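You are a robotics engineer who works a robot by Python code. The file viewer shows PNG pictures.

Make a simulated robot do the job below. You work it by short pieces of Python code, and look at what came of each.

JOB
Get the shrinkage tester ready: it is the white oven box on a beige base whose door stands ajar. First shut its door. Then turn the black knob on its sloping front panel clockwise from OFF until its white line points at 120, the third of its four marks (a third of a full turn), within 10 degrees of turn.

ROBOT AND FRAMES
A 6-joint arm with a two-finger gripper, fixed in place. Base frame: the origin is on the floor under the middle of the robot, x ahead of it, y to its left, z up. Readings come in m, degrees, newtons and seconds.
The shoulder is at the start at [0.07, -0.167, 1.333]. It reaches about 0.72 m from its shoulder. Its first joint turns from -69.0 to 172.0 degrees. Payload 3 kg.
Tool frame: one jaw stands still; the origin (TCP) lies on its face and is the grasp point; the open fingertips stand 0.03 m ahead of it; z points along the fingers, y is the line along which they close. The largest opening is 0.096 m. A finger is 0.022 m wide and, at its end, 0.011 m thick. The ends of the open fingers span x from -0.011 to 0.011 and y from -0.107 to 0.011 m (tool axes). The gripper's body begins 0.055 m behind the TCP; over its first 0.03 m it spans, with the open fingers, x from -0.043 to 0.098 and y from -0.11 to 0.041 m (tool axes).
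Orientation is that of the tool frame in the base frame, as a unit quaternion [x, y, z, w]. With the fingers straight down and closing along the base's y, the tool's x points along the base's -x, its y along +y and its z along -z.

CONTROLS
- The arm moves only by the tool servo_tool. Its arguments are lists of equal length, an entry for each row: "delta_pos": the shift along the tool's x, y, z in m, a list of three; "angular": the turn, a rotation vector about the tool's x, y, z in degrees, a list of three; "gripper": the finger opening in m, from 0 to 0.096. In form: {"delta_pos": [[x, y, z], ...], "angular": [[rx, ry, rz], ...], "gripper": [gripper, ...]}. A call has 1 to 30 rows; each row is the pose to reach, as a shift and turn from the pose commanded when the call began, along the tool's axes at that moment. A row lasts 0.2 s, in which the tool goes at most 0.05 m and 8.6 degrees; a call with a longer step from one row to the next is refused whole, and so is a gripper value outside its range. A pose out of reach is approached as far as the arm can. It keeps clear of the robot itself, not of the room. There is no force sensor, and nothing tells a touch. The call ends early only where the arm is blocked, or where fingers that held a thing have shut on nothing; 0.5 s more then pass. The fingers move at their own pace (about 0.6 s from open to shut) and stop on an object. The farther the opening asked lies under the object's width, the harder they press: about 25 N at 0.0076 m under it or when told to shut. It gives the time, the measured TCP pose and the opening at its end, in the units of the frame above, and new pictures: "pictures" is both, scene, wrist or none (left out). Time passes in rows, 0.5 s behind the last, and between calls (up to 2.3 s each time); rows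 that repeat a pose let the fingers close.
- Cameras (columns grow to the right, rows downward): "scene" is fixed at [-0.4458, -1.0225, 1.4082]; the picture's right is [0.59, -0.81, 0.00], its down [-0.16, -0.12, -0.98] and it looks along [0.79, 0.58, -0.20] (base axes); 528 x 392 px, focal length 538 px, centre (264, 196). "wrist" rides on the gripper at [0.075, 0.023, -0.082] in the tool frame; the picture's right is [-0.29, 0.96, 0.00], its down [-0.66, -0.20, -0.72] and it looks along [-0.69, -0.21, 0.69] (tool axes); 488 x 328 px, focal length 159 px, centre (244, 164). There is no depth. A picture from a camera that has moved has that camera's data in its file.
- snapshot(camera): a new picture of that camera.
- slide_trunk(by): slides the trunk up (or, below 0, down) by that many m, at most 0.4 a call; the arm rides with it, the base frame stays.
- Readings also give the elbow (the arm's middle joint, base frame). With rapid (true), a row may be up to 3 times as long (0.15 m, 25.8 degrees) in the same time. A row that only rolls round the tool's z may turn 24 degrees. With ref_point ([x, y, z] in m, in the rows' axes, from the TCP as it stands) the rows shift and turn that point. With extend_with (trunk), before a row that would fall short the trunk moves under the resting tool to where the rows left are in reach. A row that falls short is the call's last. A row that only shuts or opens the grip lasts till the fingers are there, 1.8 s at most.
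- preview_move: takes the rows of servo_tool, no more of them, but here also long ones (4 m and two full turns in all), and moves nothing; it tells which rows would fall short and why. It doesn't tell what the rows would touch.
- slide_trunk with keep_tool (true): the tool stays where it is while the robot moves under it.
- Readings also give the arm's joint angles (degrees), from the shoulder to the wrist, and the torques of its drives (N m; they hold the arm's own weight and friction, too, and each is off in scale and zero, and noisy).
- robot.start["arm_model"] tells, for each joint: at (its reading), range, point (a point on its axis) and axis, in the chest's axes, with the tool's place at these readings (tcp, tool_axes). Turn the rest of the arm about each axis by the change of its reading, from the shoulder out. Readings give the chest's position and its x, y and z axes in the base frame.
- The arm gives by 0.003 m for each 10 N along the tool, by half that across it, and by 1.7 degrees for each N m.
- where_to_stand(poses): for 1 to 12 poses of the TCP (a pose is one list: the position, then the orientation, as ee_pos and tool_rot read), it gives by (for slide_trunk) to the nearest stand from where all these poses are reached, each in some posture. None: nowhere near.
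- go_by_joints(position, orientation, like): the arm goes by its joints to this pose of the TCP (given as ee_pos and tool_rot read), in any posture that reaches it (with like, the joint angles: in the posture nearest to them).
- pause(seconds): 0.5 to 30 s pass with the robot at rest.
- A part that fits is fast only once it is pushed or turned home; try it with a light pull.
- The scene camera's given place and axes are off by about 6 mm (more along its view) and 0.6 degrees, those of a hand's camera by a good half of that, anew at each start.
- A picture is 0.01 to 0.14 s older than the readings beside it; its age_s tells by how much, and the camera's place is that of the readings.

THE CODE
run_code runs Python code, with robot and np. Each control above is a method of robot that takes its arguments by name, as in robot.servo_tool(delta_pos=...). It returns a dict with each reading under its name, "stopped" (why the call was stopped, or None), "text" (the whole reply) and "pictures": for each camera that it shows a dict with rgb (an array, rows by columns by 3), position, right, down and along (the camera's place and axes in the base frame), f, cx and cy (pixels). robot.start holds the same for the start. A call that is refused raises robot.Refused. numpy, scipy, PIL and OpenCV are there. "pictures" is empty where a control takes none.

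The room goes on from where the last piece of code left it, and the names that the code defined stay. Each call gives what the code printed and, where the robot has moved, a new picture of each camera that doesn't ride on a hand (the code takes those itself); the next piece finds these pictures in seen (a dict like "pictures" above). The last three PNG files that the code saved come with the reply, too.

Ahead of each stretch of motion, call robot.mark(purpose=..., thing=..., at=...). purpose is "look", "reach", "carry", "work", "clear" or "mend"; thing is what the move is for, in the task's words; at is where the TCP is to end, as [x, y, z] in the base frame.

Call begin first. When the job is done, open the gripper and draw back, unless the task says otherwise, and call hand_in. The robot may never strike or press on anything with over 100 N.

Request:
begin()

```text
The code runs in /workdir/runs/start0.
time_s: 0.0
ee_pos: [0.3105, -0.2989, 1.3588]
tool_rot: [0.001, 1.0, 0.0, -0.001]
finger_gap: 0.096
joint angles: [12.7, 130.3, 0.0, 100.1, -48.5, 96.0, -172.2]
joint torques: [3.48, 9.48, 0.06, -4.65, 0.66, -0.09, 0.02]
elbow: [0.0571, -0.3679, 1.501]
trunk travel left (down, up): [-0.91, 0.03]
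chest position: [-0.0007, -0.0036, 1.3325]
chest axes: [[1.0, -0.0004, 0.0], [0.0004, 1.0, 0.0025], [0.0, -0.0025, 1.0]]
at 0 s; pictures: scene
```

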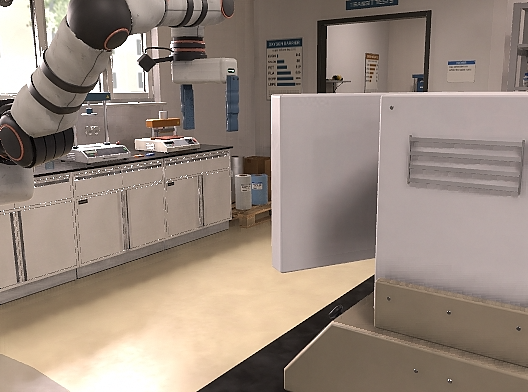

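```python
from PIL import Image
import json
print({k:v for k,v in robot.start.items() if k not in('pictures',)})
def save(p,name,s=2):
    im=Image.fromarray(p['rgb']); im=im.resize((im.width*s,im.height*s),Image.LANCZOS); im.save(name)
w=robot.snapshot(camera='wrist')
print(w['text'])
W0=w['pictures']['wrist']; print({k:v for k,v in W0.items() if k!='rgb'})
save(W0,'w0.png',3)
S0=robot.snapshot(camera='scene')['pictures']['scene']; print({k:v for k,v in S0.items() if k!='rgb'})
save(S0,'s0.png',3)
```

```text
{'stopped': None, 'text': 'time_s: 0.0\nee_pos: [0.3105, -0.2989, 1.3588]\ntool_rot: [0.001, 1.0, 0.0, -0.001]\nfinger_gap: 0.096\njoint angles: [12.7, 130.3, 0.0, 100.1, -48.5, 96.0, -172.2]\njoint torques: [3.48, 9.48, 0.06, -4.65, 0.66, -0.09, 0.02]\nelbow: [0.0571, -0.3679, 1.501]\ntrunk travel left (down, up): [-0.91, 0.03]\nchest position: [-0.0007, -0.0036, 1.3325]\nchest axes: [[1.0, -0.0004, 0.0], [0.0004, 1.0, 0.0025], [0.0, -0.0025, 1.0]]', 'time_s': 0.0, 'ee_pos': [0.3105, -0.2989, 1.3588], 'tool_rot': [0.001, 1.0, 0.0, -0.001], 'finger_gap': 0.096, 'joint angles': [12.7, 130.3, 0.0, 100.1, -48.5, 96.0, -172.2], 'joint torques': [3.48, 9.48, 0.06, -4.65, 0.66, -0.09, 0.02], 'elbow': [0.0571, -0.3679, 1.501], 'trunk travel left (down, up)': [-0.91, 0.03], 'chest position': [-0.0007, -0.0036, 1.3325], 'chest axes': [[1.0, -0.0004, 0.0], [0.0004, 1.0, 0.0025], [0.0, -0.0025, 1.0]], 'arm_model': {'at': [12.69, 130.31, 0.0, 100.14, -48.54, 96.04, -172.22], 'range': [[-66.0, 170.0], [-23.0, 147.0], [0.0, 0.0], [2.0, 144.0], [-164.0, 164.0], [-115.0, 115.0], [-172.0, 172.0]], 'point': [[0.07, -0.0994, 0.0002], [0.07, -0.1637, 0.0004], [0.0588, -0.2236, 0.0502], [0.0596, -0.3634, 0.1726], [0.1429, -0.3728, 0.1996], [0.3104, -0.2925, 0.218], [0.3105, -0.2927, 0.163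]], 'axis': [[0.0, -1.0, 0.0025], [-0.9756, -0.0005, -0.2196], [0.0, 0.0, 0.0], [-0.1675, 0.6487, 0.7424], [0.9854, 0.1345, 0.1048], [-0.1348, 0.9909, -0.0043], [0.0002, -0.0043, -1.0]], 'slides': [False, False, False, False, False, False, False], 'tcp': [0.3105, -0.2933, 0.028], 'tool_axes': [[-1.0, 0.0005, -0.0002], [0.0005, 1.0, -0.0043], [0.0002, -0.0043, -1.0]]}}
taken
{'position': array([ 0.2357, -0.2763,  1.4407]), 'right': array([2.931e-01, 9.561e-01, 6.000e-04]), 'down': array([ 0.6598, -0.2027,  0.7236]), 'along': array([ 0.692 , -0.2116, -0.6902]), 'f': 159.3, 'cx': 244.0, 'cy': 164.0, 'age_s': 0.056}
{'position': array([-0.4458, -1.0225,  1.4082]), 'right': array([ 0.5869, -0.8097,  0.    ]), 'down': array([-0.1618, -0.1173, -0.9798]), 'along': array([ 0.7933,  0.5751, -0.1999]), 'f': 538.5, 'cx': 264.0, 'cy': 196.0, 'age_s': 0.056}
at 0 s; pictures: w0.png, s0.png
```

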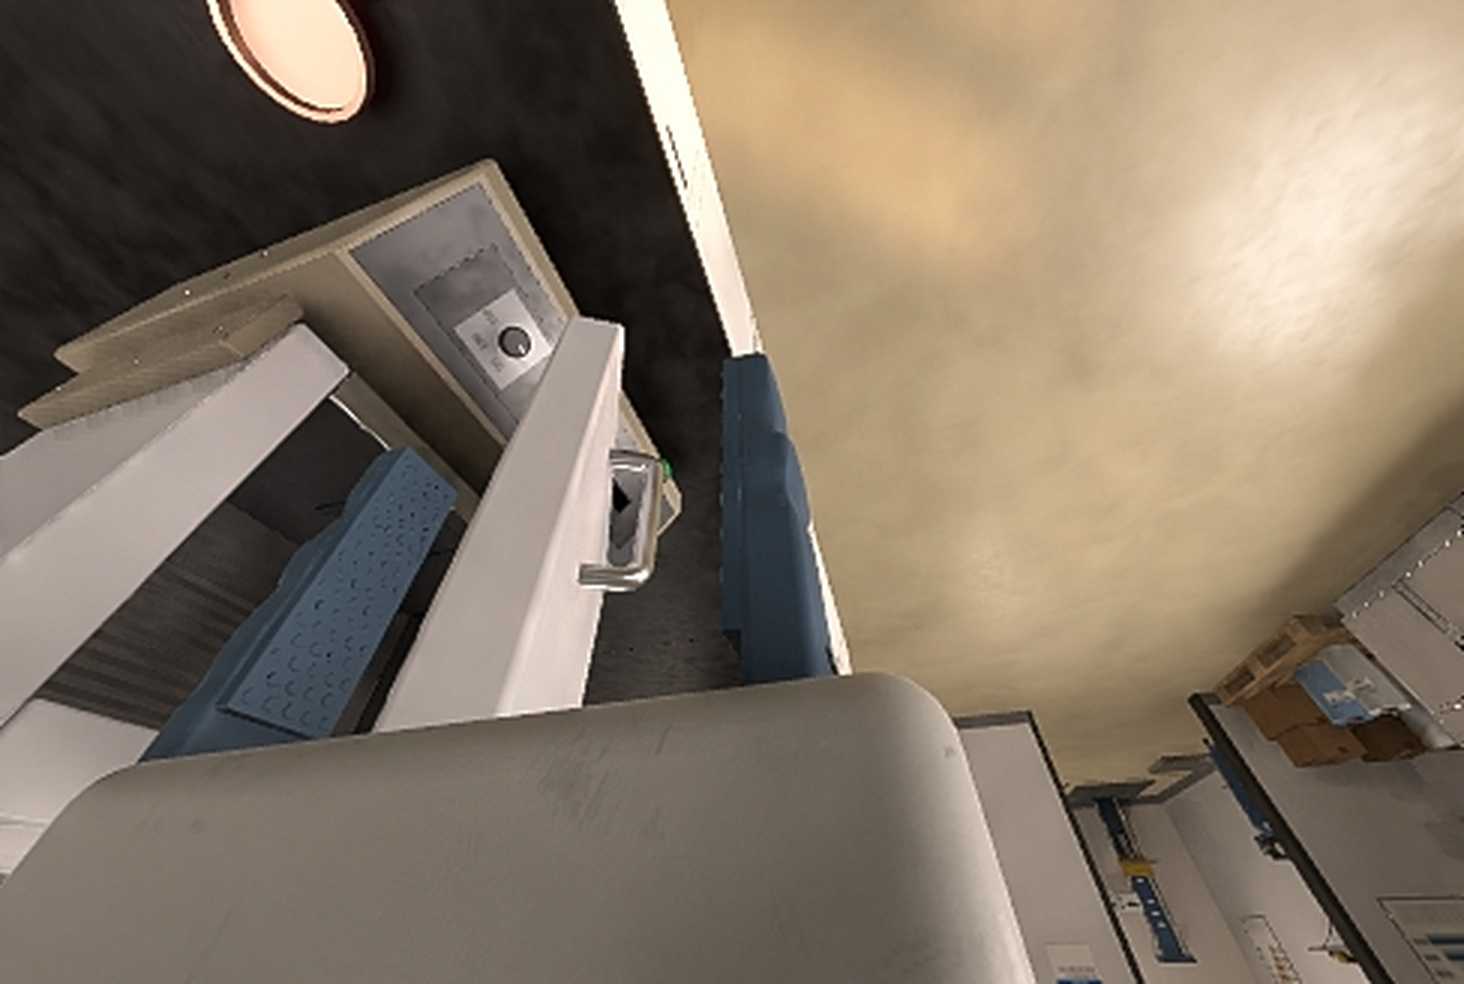

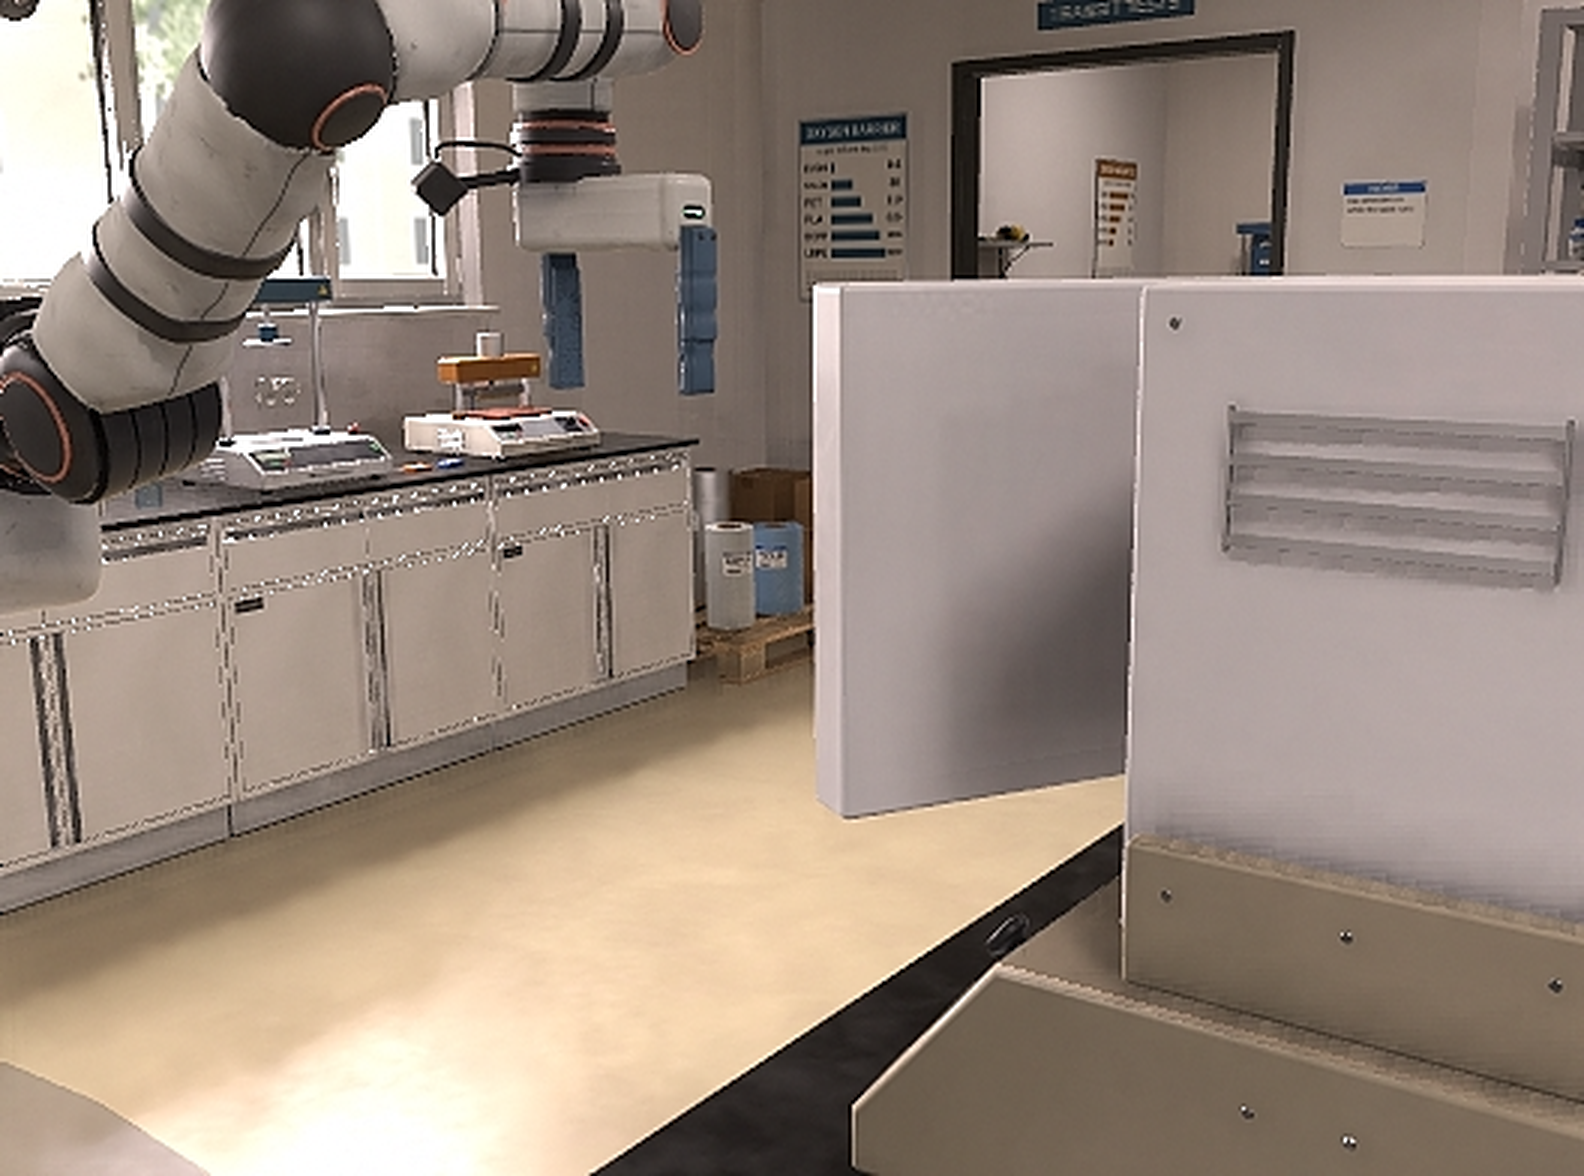

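```python
def ray(p,u,v):
    d=np.array(p['along'])+np.array(p['right'])*(u-p['cx'])/p['f']+np.array(p['down'])*(v-p['cy'])/p['f']
    return np.array(p['position']),d/np.linalg.norm(d)
def tri(obs):
    A=np.zeros((3,3));b=np.zeros(3)
    rs=[ray(*o) for o in obs]
    for o,d in rs:
        M=np.eye(3)-np.outer(d,d);A+=M;b+=M@o
    X=np.linalg.solve(A,b)
    return X,[float(np.linalg.norm(np.cross(X-o,d))) for o,d in rs]
def proj(p,X):
    d=np.array(X)-p['position'];z=d@p['along']
    return np.array([p['cx']+p['f']*(d@p['right'])/z,p['cy']+p['f']*(d@p['down'])/z])
def crop(p,box,name,s=8):
    im=Image.fromarray(p['rgb']).crop(box); im=im.resize((im.width*s,im.height*s),Image.BICUBIC); im.save(name)
np.set_printoptions(precision=4,suppress=True)
pts={'door_in_bot':((845,817),(571,317)),'door_out_bot':((818,797),(623,324)),'box_bot':((1128,842),(303,322)),
'base_front':((855,1105),(490,160)),'slope_top':((998,965),(340,248)),'knob':((1005,930),(514,342)),'plinth_bot':((1124,980),(290,295)),
'screw1':((1247,1111),(265,254)),'screw2':((1349,1141),(228,274)),'screw3':((1166,895),(280,318)),'screw4':((1346,937),(220,330)),'screw5':((1556,986),(136,361))}
for k,(s,w_) in pts.items():
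    print(k,*tri([(S0,s[0]/3,s[1]/3),(W0,w_[0]/3,w_[1]/3)]))
crop(W0,(100,40,240,210),'a.png',7)
crop(W0,(0,60,140,200),'b.png',7)
crop(S0,(270,260,400,392),'c.png',7)
```

```text
door_in_bot [ 0.38   -0.4645  1.0525] [0.001749472666737998, 0.0017494726667382004]
door_out_bot [ 0.4006 -0.4267  1.0519] [0.0036172778995373542, 0.0036172778995372627]
box_bot [ 0.3207 -0.6733  1.0864] [0.019379241266842238, 0.019379241266842068]
base_front [ 0.2805 -0.5305  0.9121] [0.010218871095190598, 0.010218871095190724]
slope_top [ 0.2833 -0.6282  1.0281] [0.0044471433522507925, 0.004447143352250748]
knob [ 0.4106 -0.5662  0.989 ] [0.002503149547408838, 0.002503149547408788]
plinth_bot [ 0.2988 -0.6967  1.0331] [0.0027092896790028883, 0.002709289679003124]
screw1 [ 0.2808 -0.7603  0.9762] [0.01885026722738149, 0.018850267227381607]
screw2 [ 0.2832 -0.8118  0.9763] [0.017829270737124984, 0.01782927073712497]
screw3 [ 0.3135 -0.7024  1.0683] [0.015257037403058843, 0.015257037403058936]
screw4 [ 0.3138 -0.7901  1.0584] [0.026170037860665293, 0.026170037860665272]
screw5 [ 0.3105 -0.89    1.0618] [0.023705058965126986, 0.023705058965127063]
at 0 s; pictures: a.png, b.png, c.png
```

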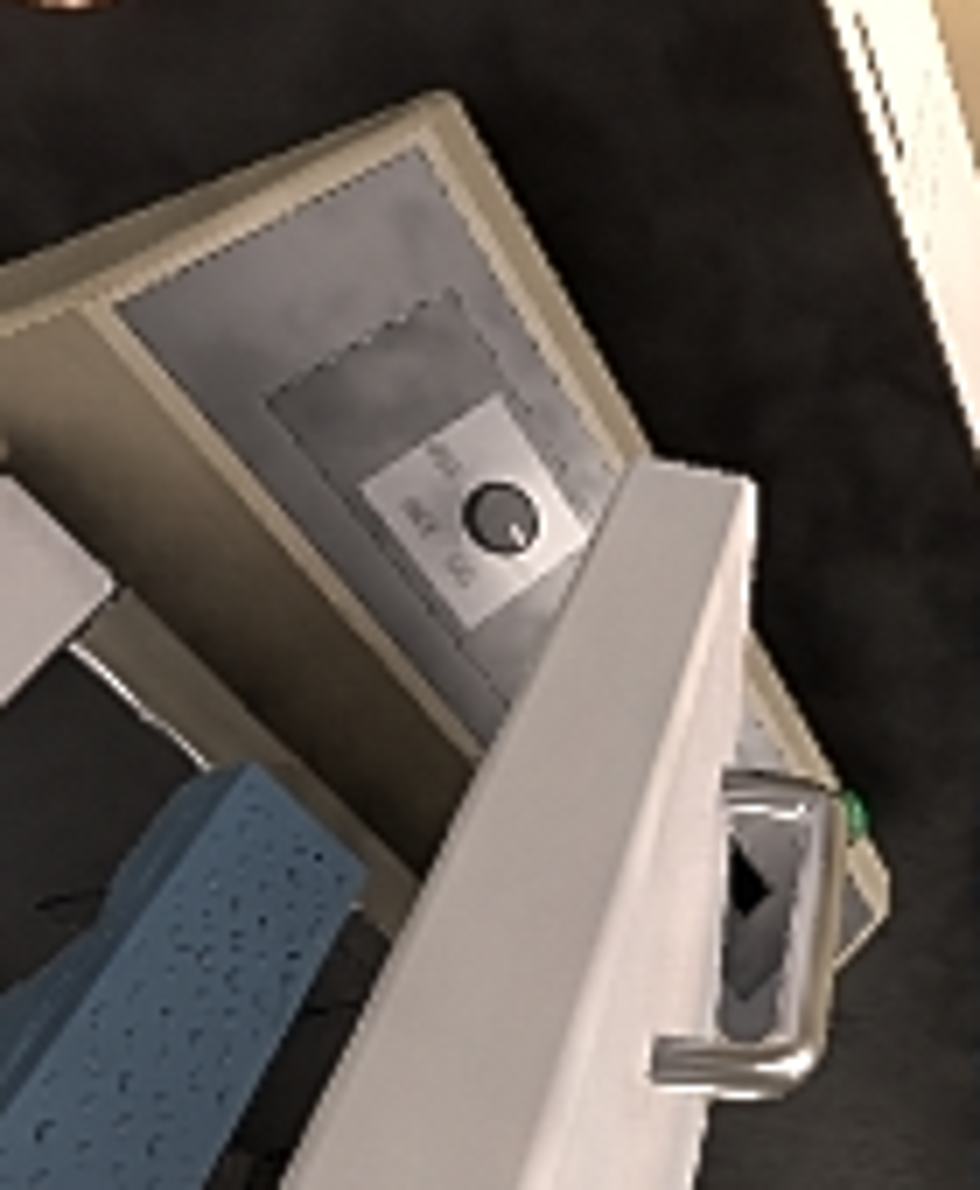

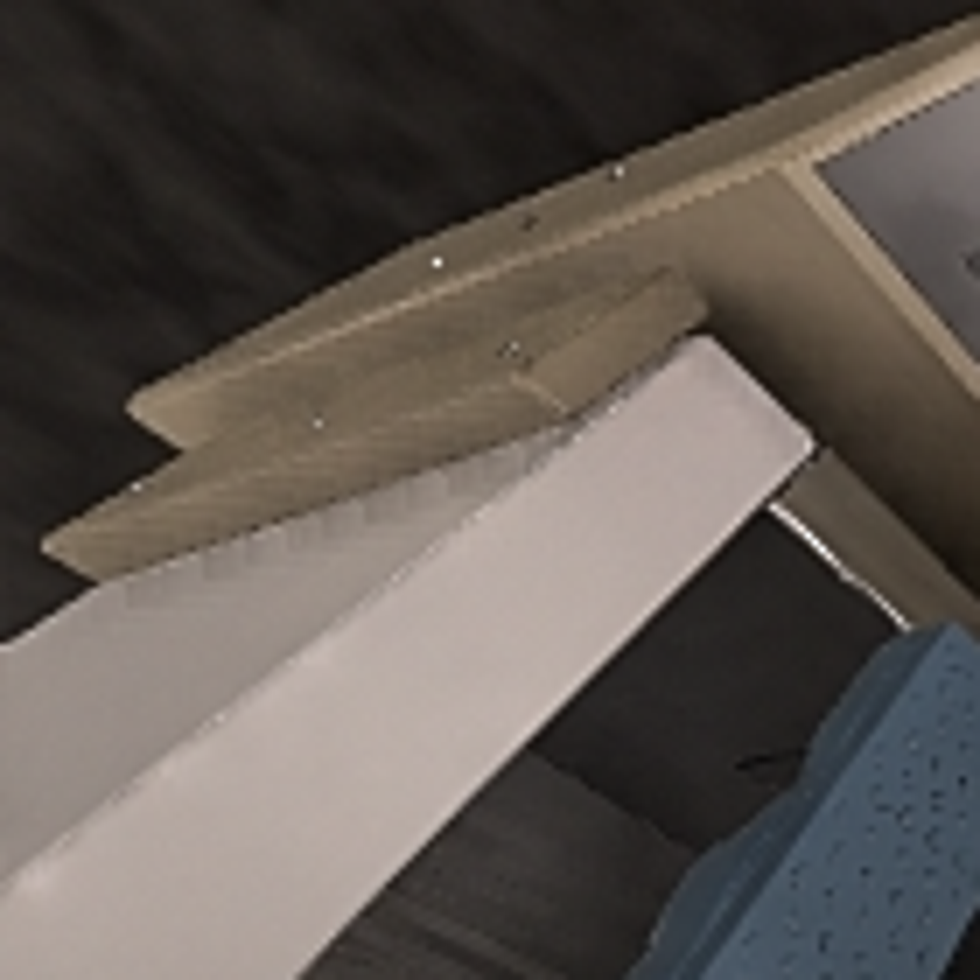

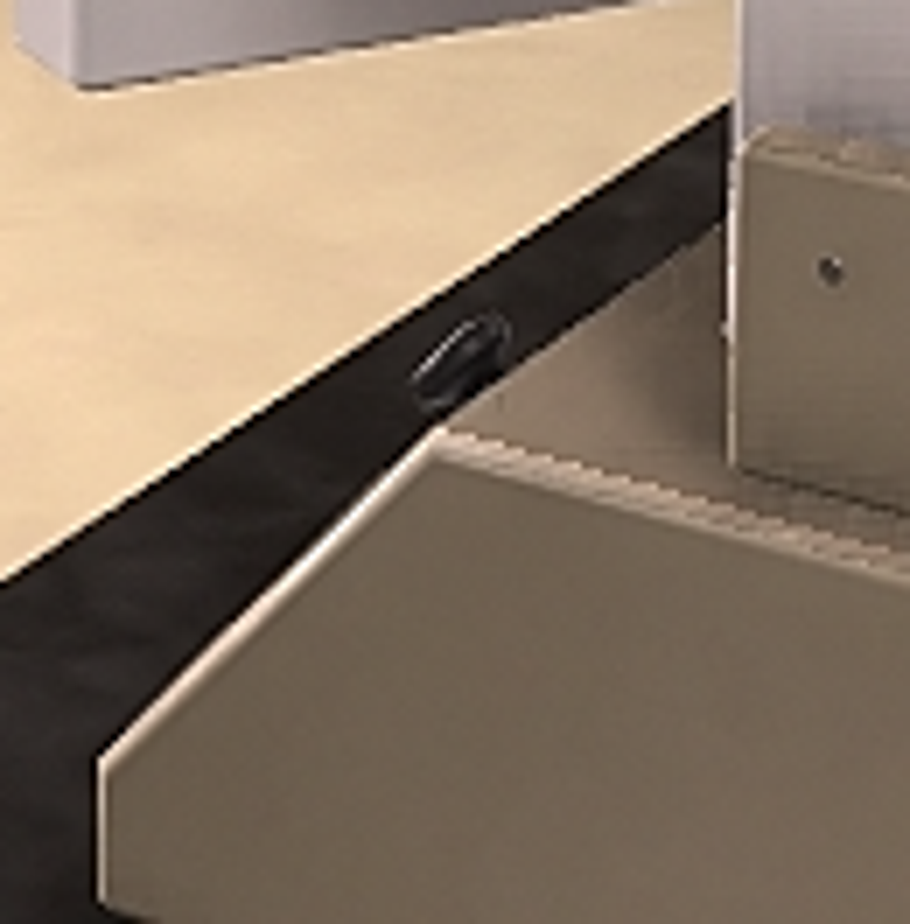

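```python
def onz(p,u,v,z):
    o,d=ray(p,u,v);return o+d*(z-o[2])/d[2]
def onplane(p,u,v,P,n):
    o,d=ray(p,u,v);return o+d*((np.array(P)-o)@n)/(d@n)
a=onz(S0,845/3,817/3,1.0525);b=onz(S0,1122/3,773/3,1.0525);print(a,b,np.degrees(np.arctan2(*(b-a)[1::-1])))
print('door outer',onz(S0,818/3,797/3,1.0525))
A=lambda u,v:(100+u/7,40+v/7)
B=lambda u,v:(u/7,60+v/7)
C=lambda u,v:(270+u/7,260+v/7)
print('front corner',tri([(S0,*C(100,765)),(W0,*A(432,97))]))
print('front corner bottom',tri([(S0,*C(100,900)),(W0,*A(455,92))]))
print('slope top',tri([(S0,*C(435,440)),(W0,*A(75,300))]))
print('plinth top front',tri([(S0,*C(740,150)),(W0,*B(515,378))]))
print('plinth bot front',tri([(S0,*C(735,468)),(W0,*B(672,270))]))
print('screw3',tri([(S0,*C(830,270)),(W0,*B(513,350))]))
print('screw4',tri([(S0,1346/3,937/3),(W0,*B(318,423))]))
print('screw5',tri([(S0,1556/3,986/3),(W0,*B(135,488))]))
print('screw1',tri([(S0,1247/3,1111/3),(W0,*B(530,222))]))
print('screw2',tri([(S0,1349/3,1141/3),(W0,*B(437,262))]))
print('box bottom front',tri([(S0,*C(725,335)),(W0,*B(703,335))]))
for z in (1.02,):
    a=onz(W0,*A(80,305),z);b=onz(W0,*A(470,770),z);print('slope top edge',a,b,np.degrees(np.arctan2(*(b-a)[1::-1])))
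    a=onz(S0,*C(440,425),z);b=onz(S0,*C(720,228),z);print('slope top edge S',a,b,np.degrees(np.arctan2(*(b-a)[1::-1])))
    a=onz(W0,*B(775,168),z);b=onz(W0,*B(128,408),z);print('side',a,b,np.degrees(np.arctan2(*(b-a)[1::-1])))
for z in (0.93,):
    a=onz(W0,*A(435,97),z);b=onz(W0,*A(888,910),z);print('front edge',a,b,np.degrees(np.arctan2(*(b-a)[1::-1])))
for z in (0.9,):
    a=onz(W0,615/3,0,z);b=onz(W0,730/3,355/3,z);print('bench edge',a,b,np.degrees(np.arctan2(*(b-a)[1::-1])))
    a=onz(S0,590/3,1176/3,z);b=onz(S0,1122/3,823/3,z);print('bench edge',a,b,np.degrees(np.arctan2(*(b-a)[1::-1])))
print('door top',onplane(S0,843/3,286/3,[0.38,0,0],np.array([1,0,0])))
print('TCP in scene',proj(S0,[0.3105,-0.2989,1.3288])*3, proj(S0,[0.3105,-0.2989-0.096,1.3288])*3)
```

```text
[ 0.3832 -0.464   1.0525] [ 0.5738 -0.5709  1.0525] -29.272120217114526
door outer [ 0.4055 -0.427   1.0525]
front corner (array([ 0.2785, -0.5331,  0.9131]), [0.007738175551647711, 0.007738175551647703])
front corner bottom (array([ 0.2799, -0.5365,  0.8776]), [0.004122633451548672, 0.0041226334515488275])
slope top (array([ 0.2801, -0.6312,  1.0294]), [0.0021148668607541997, 0.0021148668607541108])
plinth top front (array([ 0.2975, -0.6975,  1.1109]), [0.0003831217408945347, 0.0003831217408945253])
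plinth bot front (array([ 0.2984, -0.6978,  1.0336]), [0.002217922057261006, 0.00221792205726076])
screw3 (array([ 0.2952, -0.7196,  1.0875]), [0.002031929883362503, 0.0020319298833625476])
screw4 (array([ 0.2944, -0.8117,  1.0893]), [0.0015352922447069662, 0.0015352922447071263])
screw5 (array([ 0.2927, -0.905 ,  1.0909]), [0.0011762729578479144, 0.001176272957847725])
screw1 (array([ 0.2739, -0.7748,  0.9945]), [0.0031439758900485707, 0.003143975890048226])
screw2 (array([ 0.2741, -0.8249,  0.9958]), [0.0026803940981720968, 0.0026803940981721727])
box bottom front (array([ 0.3165, -0.6861,  1.0564]), [0.002195816817297645, 0.0021958168172978316])
slope top edge [ 0.2815 -0.6368  1.02  ] [ 0.5105 -0.6418  1.02  ] -1.2399358302764196
slope top edge S [ 0.3099 -0.6183  1.02  ] [ 0.4667 -0.619   1.02  ] -0.2641077567836052
side [ 0.2818 -0.6394  1.02  ] [ 0.2766 -0.9823  1.02  ] -90.86354041944959
front edge [ 0.2722 -0.5176  0.93  ] [ 0.7636 -0.5244  0.93  ] -0.790780402617675
bench edge [ 0.2135 -0.3656  0.9   ] [ 0.5379 -0.3712  0.9   ] -0.9869000074425585
bench edge [ 0.1578 -0.4439  0.9   ] [ 0.8745 -0.4398  0.9   ] 0.3267857899187022
door top [ 0.38   -0.4621  1.3918]
TCP in scene [569.668  385.3532] [685.6616 392.5235]
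at 0 s; pictures: none, as the robot has not moved
```

```python
from scipy.spatial.transform import Rotation as Rot, Slerp
from scipy.optimize import least_squares
th=np.radians(31);nd=np.array([np.sin(th),np.cos(th),0]);Pd=np.array([0.402,-0.427,1.05]);td=np.array([np.cos(th),-np.sin(th),0])
for nm,uv in {'post_low':A(725,785),'post_up':A(655,1060),'farbottom?':A(757,500),'win1':A(722,820),'win2':A(718,1030),'win3':A(810,815),'win4':A(790,1030),'edge':A(700,1150)}.items():
    X=onplane(W0,*uv,Pd,nd);print(nm,X,(X-Pd)@td)
for s in(0.04,0.05):
  for uv in (A(830,795),A(805,1075)):
    X=onplane(W0,*uv,Pd+td*s,td);print(s,X,(X-Pd)@nd)
am=robot.start['arm_model']
def fk(q,chest=None,full=False):
    chest=np.array(robot.start['chest position']) if chest is None else np.array(chest)
    Cx=np.array(robot.start['chest axes']).T
    R=np.eye(3);t=np.zeros(3);P=[]
    for i in range(7):
        ax=np.array(am['axis'][i]);p=np.array(am['point'][i]);P.append(chest+Cx@(R@p+t))
        if np.linalg.norm(ax)<.5: continue
        Ri=Rot.from_rotvec(ax/np.linalg.norm(ax)*np.radians(q[i]-am['at'][i])).as_matrix()
        t=t+R@(p-Ri@p);R=R@Ri
    pos=chest+Cx@(R@np.array(am['tcp'])+t);Rt=Cx@R@np.array(am['tool_axes']).T
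    return (pos,Rt,P) if full else (pos,Rt)
idx=[0,1,3,4,5,6]
def ik(pos,Rt,q0,chest=None):
    def f(x):
        q=np.zeros(7);q[idx]=x;p,R=fk(q,chest)
        return np.r_[(p-pos)*5,Rot.from_matrix(R.T@Rt).as_rotvec()]
    r=least_squares(f,np.array(q0)[idx]);q=np.zeros(7);q[idx]=r.x
    return q,np.linalg.norm(r.fun)
q0=np.array(robot.start['joint angles']);print(fk(q0))
def frame(z,x):
    z=np.array(z,float);z/=np.linalg.norm(z);x=np.array(x,float);x-=z*(x@z);x/=np.linalg.norm(x);return np.c_[x,np.cross(z,x),z]
def Rz(a):return Rot.from_euler('z',a,degrees=True).as_matrix()
Rk=frame([0,-.72,-.69],[-1,0,0])
np.set_printoptions(precision=3,suppress=True,linewidth=150)
print(Rk)
for P in ([0.44,-0.39,1.35],[0.38,-0.62,1.35],[0.41,-0.47,1.08],[0.41,-0.555,1.0]):
  for a in (0,60):
    print(P,a,*ik(np.array(P),Rk@Rz(a),q0))
```

```text
post_low [ 0.5316 -0.5048  1.0534] 0.15115160652074022
post_up [ 0.5352 -0.507   1.203 ] 0.1553640747347805
farbottom? [ 0.4166 -0.4358  1.029 ] 0.017041402128716823
win1 [ 0.5518 -0.517   1.0532] 0.17471686452426383
win2 [ 0.8175 -0.6767  0.9622] 0.4847406128514732
win3 [ 5.3422 -3.3954 -4.6399] 5.763371260331392
win4 [-3.1374  1.6997  4.1426] -4.129131864598826
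edge [ 0.8992 -0.7257  1.008 ] 0.5800266808416745
0.04 [ 0.4605 -0.4073  1.1653] 0.04697447124003325
0.04 [ 0.4632 -0.4028  1.2745] 0.05224707814489196
0.05 [ 0.4691 -0.4124  1.1547] 0.04710708766742531
0.05 [ 0.4719 -0.4077  1.2681] 0.05258235996522234
(array([ 0.3099, -0.2971,  1.3599]), array([[-1.    ,  0.0017,  0.0014],
       [ 0.0017,  1.    , -0.0007],
       [-0.0014, -0.0007, -1.    ]]))
[[-1.     0.     0.   ]
 [ 0.     0.692 -0.722]
 [ 0.    -0.722 -0.692]]
[0.44, -0.39, 1.35] 0 [ -21.783  158.485    0.      78.951  -67.504   79.136 -174.471] 1.9341226148124132e-11
[0.44, -0.39, 1.35] 60 [ -21.783  158.483    0.      78.945  -67.505   79.138 -114.477] 3.827133827889302e-10
[0.38, -0.62, 1.35] 0 [ -15.946  126.319    0.      54.733  -92.586   74.7   -204.338] 2.894485984521026e-07
[0.38, -0.62, 1.35] 60 [ -15.952  126.322    0.      54.721  -92.579   74.697 -144.346] 4.0594111551178644e-11
[0.41, -0.47, 1.08] 0 [ -56.095  143.075    0.      81.635  -92.878   54.088 -143.176] 1.2277107004707202e-10
[0.41, -0.47, 1.08] 60 [  17.083   49.539    0.      94.835 -177.934  106.539 -132.344] 1.754724042882567e-08
[0.41, -0.555, 1.0] 0 [  18.412   48.398    0.      68.004 -179.338   80.609 -193.782] 1.4985956571084118e-11
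[0.41, -0.555, 1.0] 60 [  18.415   48.401    0.      68.001 -179.336   80.608 -133.785] 1.3700606200323134e-12
at 0 s; pictures: none, as the robot has not moved
```

```python
for uv in (A(725,785),A(655,1060)):
    X=onplane(W0,*uv,Pd+td*0.04,td);print(X,(X-Pd)@nd)
ch0=np.array(robot.start['chest position'])
def tilt(t,a,yaw=0):
    t=np.radians(t);return Rz(yaw)@frame([0,-np.sin(t),-np.cos(t)],[-1,0,0])@Rz(a)
for t in (20,25,30,35):
  for yaw in (0,-15):
    R=tilt(t,70,yaw);q=q0
    for tip in ([0.465,-0.385,1.34],[0.44,-0.44,1.34],[0.38,-0.54,1.34],[0.36,-0.64,1.34]):
        q,e=ik(np.array(tip)-0.03*R[:,2],R,q);print(t,yaw,tip,q.round(0),round(e,4))
for dz in (0,-0.1,-0.2,-0.25,-0.3,-0.35):
    q=np.array([-40,130,0,70,-90,60,-100.])
    for P in ([0.41,-0.47,1.08],[0.41,-0.555,1.0]):
        q,e=ik(np.array(P),tilt(46,75),q,ch0+[0,0,dz]);print(dz,P,q.round(0),round(e,4),fk(q,ch0+[0,0,dz],True)[2][3])
```

```text
[ 0.443 -0.436  1.169] 0.013028821153187622
[ 0.443 -0.436  1.276] 0.013370903273186595
20 0 [0.465, -0.385, 1.34] [ -27.  153.    0.   57.  -43.   88. -125.] 0.0
20 0 [0.44, -0.44, 1.34] [ -24.  145.    0.   56.  -51.   89. -130.] 0.0
20 0 [0.38, -0.54, 1.34] [ -16.  131.    0.   49.  -65.   92. -142.] 0.0
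20 0 [0.36, -0.64, 1.34] [ -45.  128.    0.    3.  -48.   95. -172.] 0.0357
20 -15 [0.465, -0.385, 1.34] [ -34.  155.    0.   48.  -41.   95. -114.] 0.0
20 -15 [0.44, -0.44, 1.34] [ -30.  147.    0.   47.  -48.   94. -119.] 0.0
20 -15 [0.38, -0.54, 1.34] [ -24.  134.    0.   41.  -61.   95. -132.] 0.0
20 -15 [0.36, -0.64, 1.34] [ -47.  129.    0.    2.  -50.   96. -157.] 0.0821
25 0 [0.465, -0.385, 1.34] [ -27.  155.    0.   60.  -47.   86. -121.] 0.0
25 0 [0.44, -0.44, 1.34] [ -22.  147.    0.   60.  -55.   86. -126.] 0.0
25 0 [0.38, -0.54, 1.34] [ -13.  131.    0.   56.  -71.   89. -137.] 0.0
25 0 [0.36, -0.64, 1.34] [ -33.  128.    0.   19.  -59.   88. -164.] 0.0
25 -15 [0.465, -0.385, 1.34] [ -34.  157.    0.   50.  -44.   94. -112.] 0.0
25 -15 [0.44, -0.44, 1.34] [ -30.  149.    0.   50.  -51.   93. -116.] 0.0
25 -15 [0.38, -0.54, 1.34] [ -22.  135.    0.   47.  -66.   93. -127.] 0.0
25 -15 [0.36, -0.64, 1.34] [ -48.  130.    0.    2.  -52.   95. -156.] 0.0364
30 0 [0.465, -0.385, 1.34] [ -26.  157.    0.   63.  -50.   84. -118.] 0.0
30 0 [0.44, -0.44, 1.34] [ -22.  148.    0.   64.  -58.   84. -122.] 0.0
30 0 [0.38, -0.54, 1.34] [ -10.  131.    0.   62.  -76.   87. -133.] 0.0
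30 0 [0.36, -0.64, 1.34] [ -22.  127.    0.   33.  -71.   83. -155.] 0.0
30 -15 [0.465, -0.385, 1.34] [ -34.  159.    0.   51.  -47.   93. -110.] 0.0
30 -15 [0.44, -0.44, 1.34] [ -30.  151.    0.   53.  -55.   92. -113.] 0.0
30 -15 [0.38, -0.54, 1.34] [ -20.  136.    0.   52.  -71.   92. -123.] 0.0
30 -15 [0.36, -0.64, 1.34] [ -42.  131.    0.   12.  -60.   91. -151.] 0.0
35 0 [0.465, -0.385, 1.34] [ -26.  160.    0.   66.  -53.   83. -115.] 0.0
35 0 [0.44, -0.44, 1.34] [ -21.  150.    0.   68.  -62.   83. -118.] 0.0
35 0 [0.38, -0.54, 1.34] [  -9.  132.    0.   67.  -81.   86. -128.] 0.0
35 0 [0.36, -0.64, 1.34] [ -16.  126.    0.   43.  -81.   81. -148.] 0.0
35 -15 [0.465, -0.385, 1.34] [ -35.  161.    0.   53.  -50.   93. -107.] 0.0
35 -15 [0.44, -0.44, 1.34] [ -30.  153.    0.   55.  -58.   91. -111.] 0.0
35 -15 [0.38, -0.54, 1.34] [ -20.  137.    0.   56.  -75.   91. -119.] 0.0
35 -15 [0.36, -0.64, 1.34] [ -33.  131.    0.   27.  -71.   86. -142.] 0.0
0 [0.41, -0.47, 1.08] [-56. 143.   0.  82. -93.  54. -68.] 0.0 [ 0.258 -0.326  1.427]
0 [0.41, -0.555, 1.0] [-80. 139.   0.  54. -82.  39. -81.] 0.0 [ 0.269 -0.34   1.34 ]
-0.1 [0.41, -0.47, 1.08] [-35. 138.   0.  87. -93.  66. -81.] 0.0 [ 0.204 -0.343  1.376]
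-0.1 [0.41, -0.555, 1.0] [-54. 131.   0.  68. -93.  52. -87.] 0.0 [ 0.226 -0.364  1.312]
-0.2 [0.41, -0.47, 1.08] [-21. 139.   0.  85. -88.  76. -95.] 0.0 [ 0.165 -0.339  1.308]
-0.2 [0.41, -0.555, 1.0] [-33. 128.   0.  73. -96.  65. -98.] 0.0 [ 0.18  -0.375  1.252]
-0.25 [0.41, -0.47, 1.08] [ -16.  142.    0.   81.  -84.   80. -102.] 0.0 [ 0.154 -0.33   1.272]
-0.25 [0.41, -0.555, 1.0] [ -26.  128.    0.   72.  -94.   70. -105.] 0.0 [ 0.165 -0.373  1.217]
-0.3 [0.41, -0.47, 1.08] [ -14.  145.    0.   74.  -79.   83. -110.] 0.0 [ 0.148 -0.317  1.235]
-0.3 [0.41, -0.555, 1.0] [ -21.  131.    0.   68.  -91.   74. -112.] 0.0 [ 0.157 -0.366  1.183]
-0.35 [0.41, -0.47, 1.08] [ -14.  149.    0.   66.  -75.   86. -119.] 0.0 [ 0.149 -0.303  1.194]
-0.35 [0.41, -0.555, 1.0] [ -19.  135.    0.   63.  -87.   77. -119.] 0.0 [ 0.155 -0.354  1.148]
at 0 s; pictures: none, as the robot has not moved
```

```python
cmdP=np.array(robot.start['ee_pos']);cmdR=Rot.from_quat(robot.start['tool_rot']).as_matrix()
def rows(poses,g):
    dp=[(cmdR.T@(p-cmdP)).tolist() for p,R in poses]
    an=[np.degrees(Rot.from_matrix(cmdR.T@R).as_rotvec()).tolist() for p,R in poses]
    g=[float(g)]*len(poses) if np.isscalar(g) else [float(x) for x in g]
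    return dict(delta_pos=dp,angular=an,gripper=g)
def steps(poses):
    L=[(cmdP,cmdR)]+list(poses)
    return max(np.linalg.norm(b[0]-a[0]) for a,b in zip(L,L[1:])),max(np.degrees(Rot.from_matrix(a[1].T@b[1]).magnitude()) for a,b in zip(L,L[1:]))
def go(poses,g,**k):
    global cmdP,cmdR,last
    r=robot.servo_tool(**rows(poses,g),**k);last=r
    print(r['text'])
    cmdP,cmdR=poses[-1][0].copy(),poses[-1][1].copy()
    print('err',np.array(r['ee_pos'])-cmdP,np.degrees(Rot.from_matrix(cmdR.T@Rot.from_quat(r['tool_rot']).as_matrix()).as_rotvec()))
    return r
def ease(n):
    s=np.arange(1,n+1)/n;return 0.5*s+0.5*(3*s*s-2*s**3)
def bez(C,s):
    C=[np.array(c,float) for c in C]
    while len(C)>1:C=[(1-s)*a+s*b for a,b in zip(C,C[1:])]
    return C[0]
def path(ctrl,R1,n):
    sl=Slerp([0,1],Rot.from_matrix([cmdR,R1]))
    return [(bez([cmdP]+list(ctrl),s),sl(s).as_matrix()) for s in np.clip(ease(n),0,1)]
def box(x,y,z,n=7):
    return np.array([[a,b,c] for a in np.linspace(*x,n) for b in np.linspace(*y,n) for c in np.linspace(*z,n)])
FING=box((-.011,.011),(-.014,.014),(-.055,.03));BODY=box((-.043,.098),(-.11,.041),(-.11,-.055),12)
Po=Pd+0.013*nd
def doord(X):
    s=(X-Po)@td;n=(X-Po)@nd;z=X[:,2]
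    d=np.c_[np.maximum(0,np.maximum(-s,s-.42)),np.maximum(0,np.maximum(n,-.055-n)),np.maximum(0,np.maximum(z-1.392,1.05-z))]
    return np.linalg.norm(d,axis=1).min()
Rp=tilt(37,85,30)
tip=Po+0.035*td+0.04*nd;tip[2]=1.345
Pp=tip-0.03*Rp[:,2];print(tip,Pp,Rp)
P1=path([[0.39,-0.32,1.37],Pp],Rp,11);print(steps(P1))
q=q0
for p,R in P1:
    q,e=ik(p,R,q);print(p,q.round(0),round(doord(p+FING@R.T),3),round(doord(p+BODY@R.T),3))
for t_ in ([0.39,-0.53,1.345],[0.36,-0.64,1.345]):
    q,e=ik(np.array(t_)-0.03*Rp[:,2],Rp,q);print(q.round(0),e)
print(robot.preview_move(**rows(P1,0.0))['text'])
```

```text
[ 0.459 -0.4    1.345] [ 0.45  -0.384  1.369] [[-0.473  0.828  0.301]
 [ 0.645  0.558 -0.521]
 [-0.6   -0.052 -0.799]]
(np.float64(0.01859808354582307), np.float64(7.423575751056412))
[ 0.32  -0.301  1.36 ] [  12.  131.    0.   99.  -49.   94. -170.] 0.126 0.055
[ 0.332 -0.305  1.362] [  10.  133.    0.   98.  -50.   91. -167.] 0.115 0.055
[ 0.346 -0.311  1.363] [   9.  135.    0.   97.  -50.   88. -163.] 0.101 0.057
[ 0.361 -0.318  1.365] [   7.  137.    0.   96.  -52.   84. -158.] 0.086 0.059
[ 0.377 -0.326  1.366] [   5.  139.    0.   95.  -53.   80. -152.] 0.07 0.061
[ 0.393 -0.336  1.367] [   3.  141.    0.   93.  -55.   77. -146.] 0.056 0.059
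[ 0.408 -0.346  1.368] [   0.  143.    0.   92.  -57.   74. -140.] 0.044 0.057
[ 0.422 -0.357  1.369] [  -2.  145.    0.   90.  -59.   71. -134.] 0.036 0.054
[ 0.434 -0.368  1.369] [  -5.  146.    0.   88.  -61.   69. -128.] 0.032 0.05
[ 0.443 -0.377  1.369] [  -7.  148.    0.   86.  -63.   68. -123.] 0.027 0.045
[ 0.45  -0.384  1.369] [  -9.  148.    0.   85.  -65.   67. -120.] 0.024 0.041
[  13.  118.    0.   80.  -93.   83. -137.] 1.9477323743319862e-11
[  14.  111.    0.   57.  -96.   79. -160.] 5.0222574622246254e-08
would fall short: row 10, 11 (row 10: joint 2 at its end (1 is at the shoulder); short by 0.004 m and 2.0 degrees; no clear posture reaches the last pose from here; it does with the tool turned by [12.0, 8.0, -1.0] degrees about the base axes; with extend_with the robot looks for a place from which the rows are in reach)
at 0 s; pictures: scene
```

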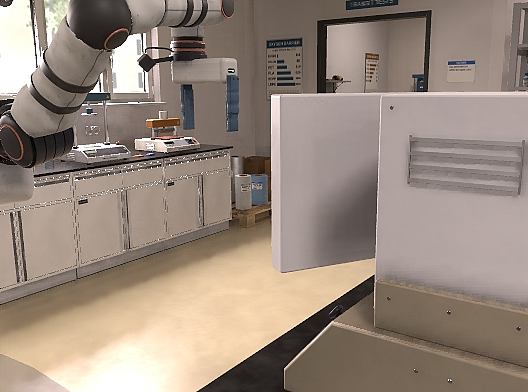

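```python
for t,yaw in((33,40),(35,45),(30,40),(33,45),(30,35)):
    Rp=tilt(t,55+yaw,yaw);Pp=tip-0.03*Rp[:,2]
    P1=path([[0.39,-0.33,1.37],Pp],Rp,10)
    q,e=ik(Pp,Rp,q0);print(t,yaw,steps(P1),q.round(0),Rp[:,2]@nd,min(doord(p+FING@R.T) for p,R in P1),min(doord(p+BODY@R.T) for p,R in P1))
    print(robot.preview_move(**rows(P1,0.0))['text'])
```

```text
33 40 (np.float64(0.02045896564425799), np.float64(7.865604703450889)) [  -6.  143.    0.   84.  -62.   67. -123.] -0.17731712547516917 0.023247734523947055 0.03554444447314933
every row is in reach
35 45 (np.float64(0.020319657071981297), np.float64(7.987817109153116)) [  -3.  140.    0.   87.  -65.   64. -121.] -0.13876069875334726 0.02310384881763388 0.03288581817882099
every row is in reach
30 40 (np.float64(0.02060325486322259), np.float64(7.69281535165704)) [  -8.  143.    0.   81.  -59.   69. -126.] -0.16278407722857838 0.023161009570797326 0.035375950298368035
every row is in reach
33 45 (np.float64(0.020415908724345563), np.float64(7.865833750051766)) [  -4.  140.    0.   85.  -63.   66. -123.] -0.13176010776840916 0.023064175817896677 0.03288403649423361
every row is in reach
30 35 (np.float64(0.020655082350720874), np.float64(7.692552233736318)) [ -10.  145.    0.   79.  -58.   70. -127.] -0.2033683215379002 0.02333567667191348 0.037087334897549666
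every row is in reach
at 0 s; pictures: scene
```

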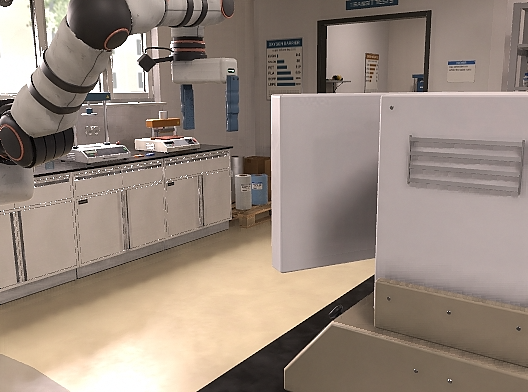

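```python
Rp=tilt(33,95,40);Pp=tip-0.03*Rp[:,2]
P1=path([[0.39,-0.33,1.37],Pp],Rp,10)
robot.mark(purpose='reach',thing="shrinkage tester's door",at=Pp.tolist())
r=go(P1,[0.07,0.045,0.02,0,0,0,0,0,0,0],pictures='both')
W1=r['pictures']['wrist'];S1=r['pictures']['scene'];save(W1,'w1.png',3);save(S1,'s1.png',3)
```

```text
time_s: 3.2
ee_pos: [0.4497, -0.3866, 1.3718]
tool_rot: [0.442, 0.85, -0.108, 0.264]
finger_gap: 0.0
joint angles: [-5.9, 143.6, 0.0, 84.2, -61.9, 66.7, -122.8]
joint torques: [5.76, 8.79, 0.17, -5.92, 0.23, -0.31, -0.19]
elbow: [0.1224, -0.3256, 1.5403]
joints allow a turn about the tool's z of: [290.0, -50.0]
trunk travel left (down, up): [-0.91, 0.03]
chest position: [-0.0002, -0.0032, 1.3325]
chest axes: [[1.0, 0.0, -0.0003], [0.0, 1.0, 0.0022], [0.0003, -0.0022, 1.0]]
err [0.001 0.    0.002] [-0.165 -0.145 -0.006]
at 3 s; pictures: scene, w1.png, s1.png
```

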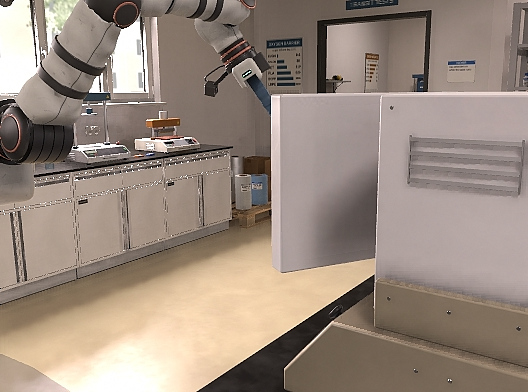

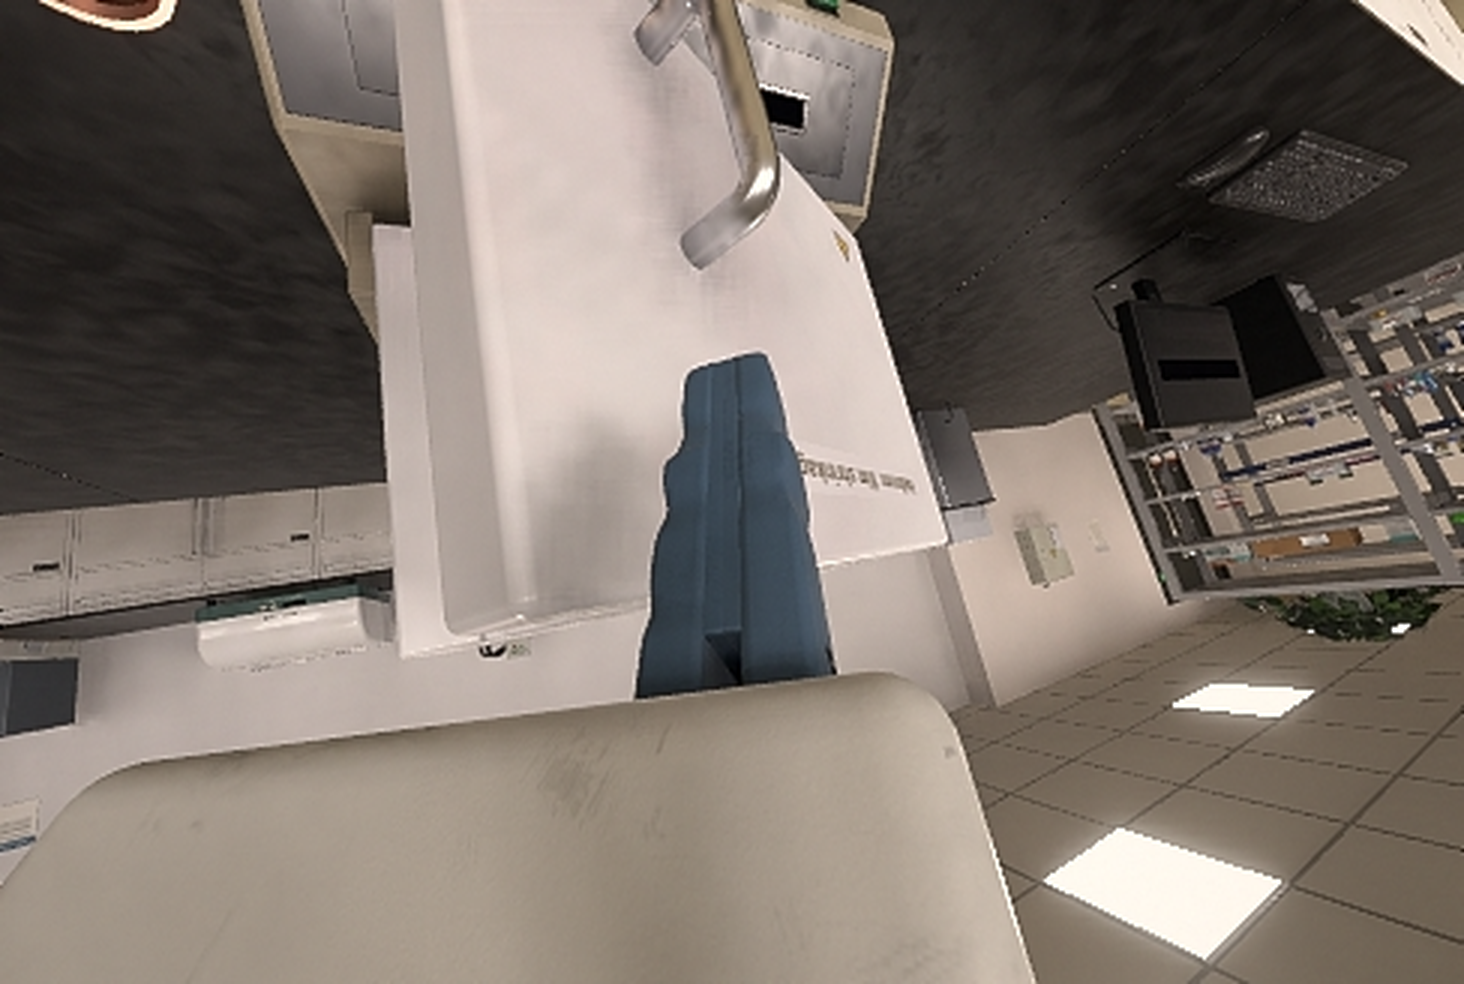

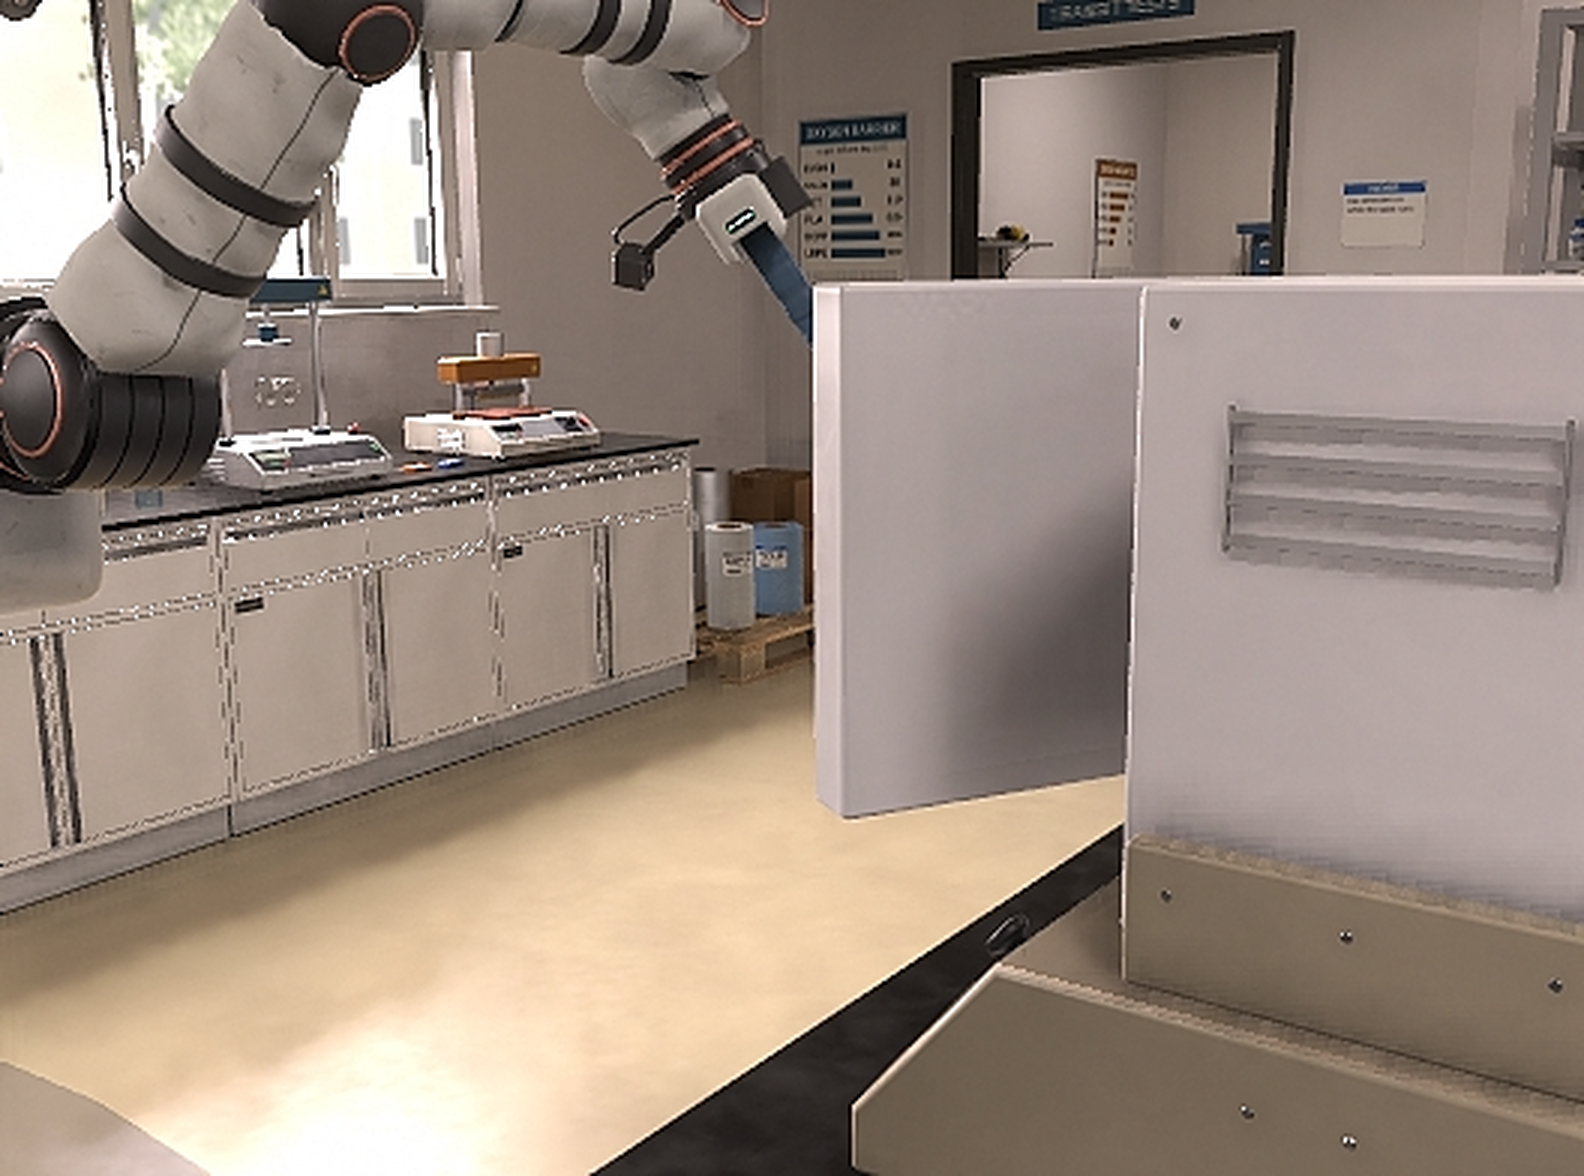

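```python
np.set_printoptions(precision=4,suppress=True,linewidth=150)
T=lambda u,v:(u/3,v/3)
print(W1['position'])
print('post up',tri([(W0,*A(655,1060)),(W1,*T(692,252))]))
print('post low',tri([(W0,*A(725,785)),(W1,*T(645,50))]))
print('bend up',tri([(W0,*A(805,1075)),(W1,*T(760,192))]))
print('box bot',tri([(W0,*B(703,335)),(W1,*T(373,226)),(S0,*C(725,335))]), tri([(W0,*B(703,335)),(W1,*T(373,226))]))
print('box top',tri([(W1,*T(400,657)),(S0,*T(1142,285))]))
print('door in top',tri([(W1,*T(447,634)),(S0,*T(843,285))]))
print('door out top',tri([(W1,*T(520,620)),(S0,*T(815,285))]))
print('slope top',tri([(S0,*C(435,440)),(W0,*A(75,300)),(W1,*T(277,128))]))
print('far front base',tri([(W0,*A(888,910)),(W1,*T(893,40))]))
print('plinth bot',tri([(S0,*C(735,468)),(W0,*B(672,270)),(W1,*T(346,212))]))
print('door far bottom',onz(W1,*T(857,238),1.053),onz(W1,*T(782,156),1.053))
print('slope top far',onz(W1,*T(866,218),1.028))
print('door far top ray',ray(W1,*T(946,543)))
```

```text
[ 0.4037 -0.2863  1.4   ]
post up (array([ 0.4914, -0.472 ,  1.2356]), [0.0025112827850295233, 0.002511282785029389])
post low (array([ 0.4889, -0.4701,  1.108 ]), [0.0021650010386072686, 0.0021650010386076142])
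bend up (array([ 0.5062, -0.4259,  1.2422]), [0.001205351757382199, 0.0012053517573822174])
box bot (array([ 0.3161, -0.6835,  1.054 ]), [0.0018739496315478463, 0.00663794697796757, 0.005425631759338446]) (array([ 0.3146, -0.6804,  1.0537]), [0.004035436340087204, 0.004035436340087249])
box top (array([ 0.3147, -0.6851,  1.3936]), [0.0017440965487670887, 0.0017440965487671612])
door in top (array([ 0.3766, -0.4644,  1.3924]), [6.320918289227932e-05, 6.320918289203054e-05])
door out top (array([ 0.3988, -0.4281,  1.3929]), [0.0010728732462169962, 0.0010728732462174733])
slope top (array([ 0.2783, -0.6283,  1.0283]), [0.005579088697767909, 0.0012994652704826084, 0.006814979278327614])
far front base (array([ 0.7776, -0.5281,  0.9149]), [0.003310190925435653, 0.0033101909254353032])
plinth bot (array([ 0.2967, -0.6951,  1.0319]), [0.00578232649268659, 0.0013475160658594511, 0.007064245590605106])
door far bottom [ 0.7633 -0.627   1.053 ] [ 0.6315 -0.553   1.053 ]
slope top far [ 0.7809 -0.6231  1.028 ]
door far top ray (array([ 0.4037, -0.2863,  1.4   ]), array([ 0.7196, -0.6942, -0.0172]))
at 3 s; pictures: none, as the robot has not moved
```

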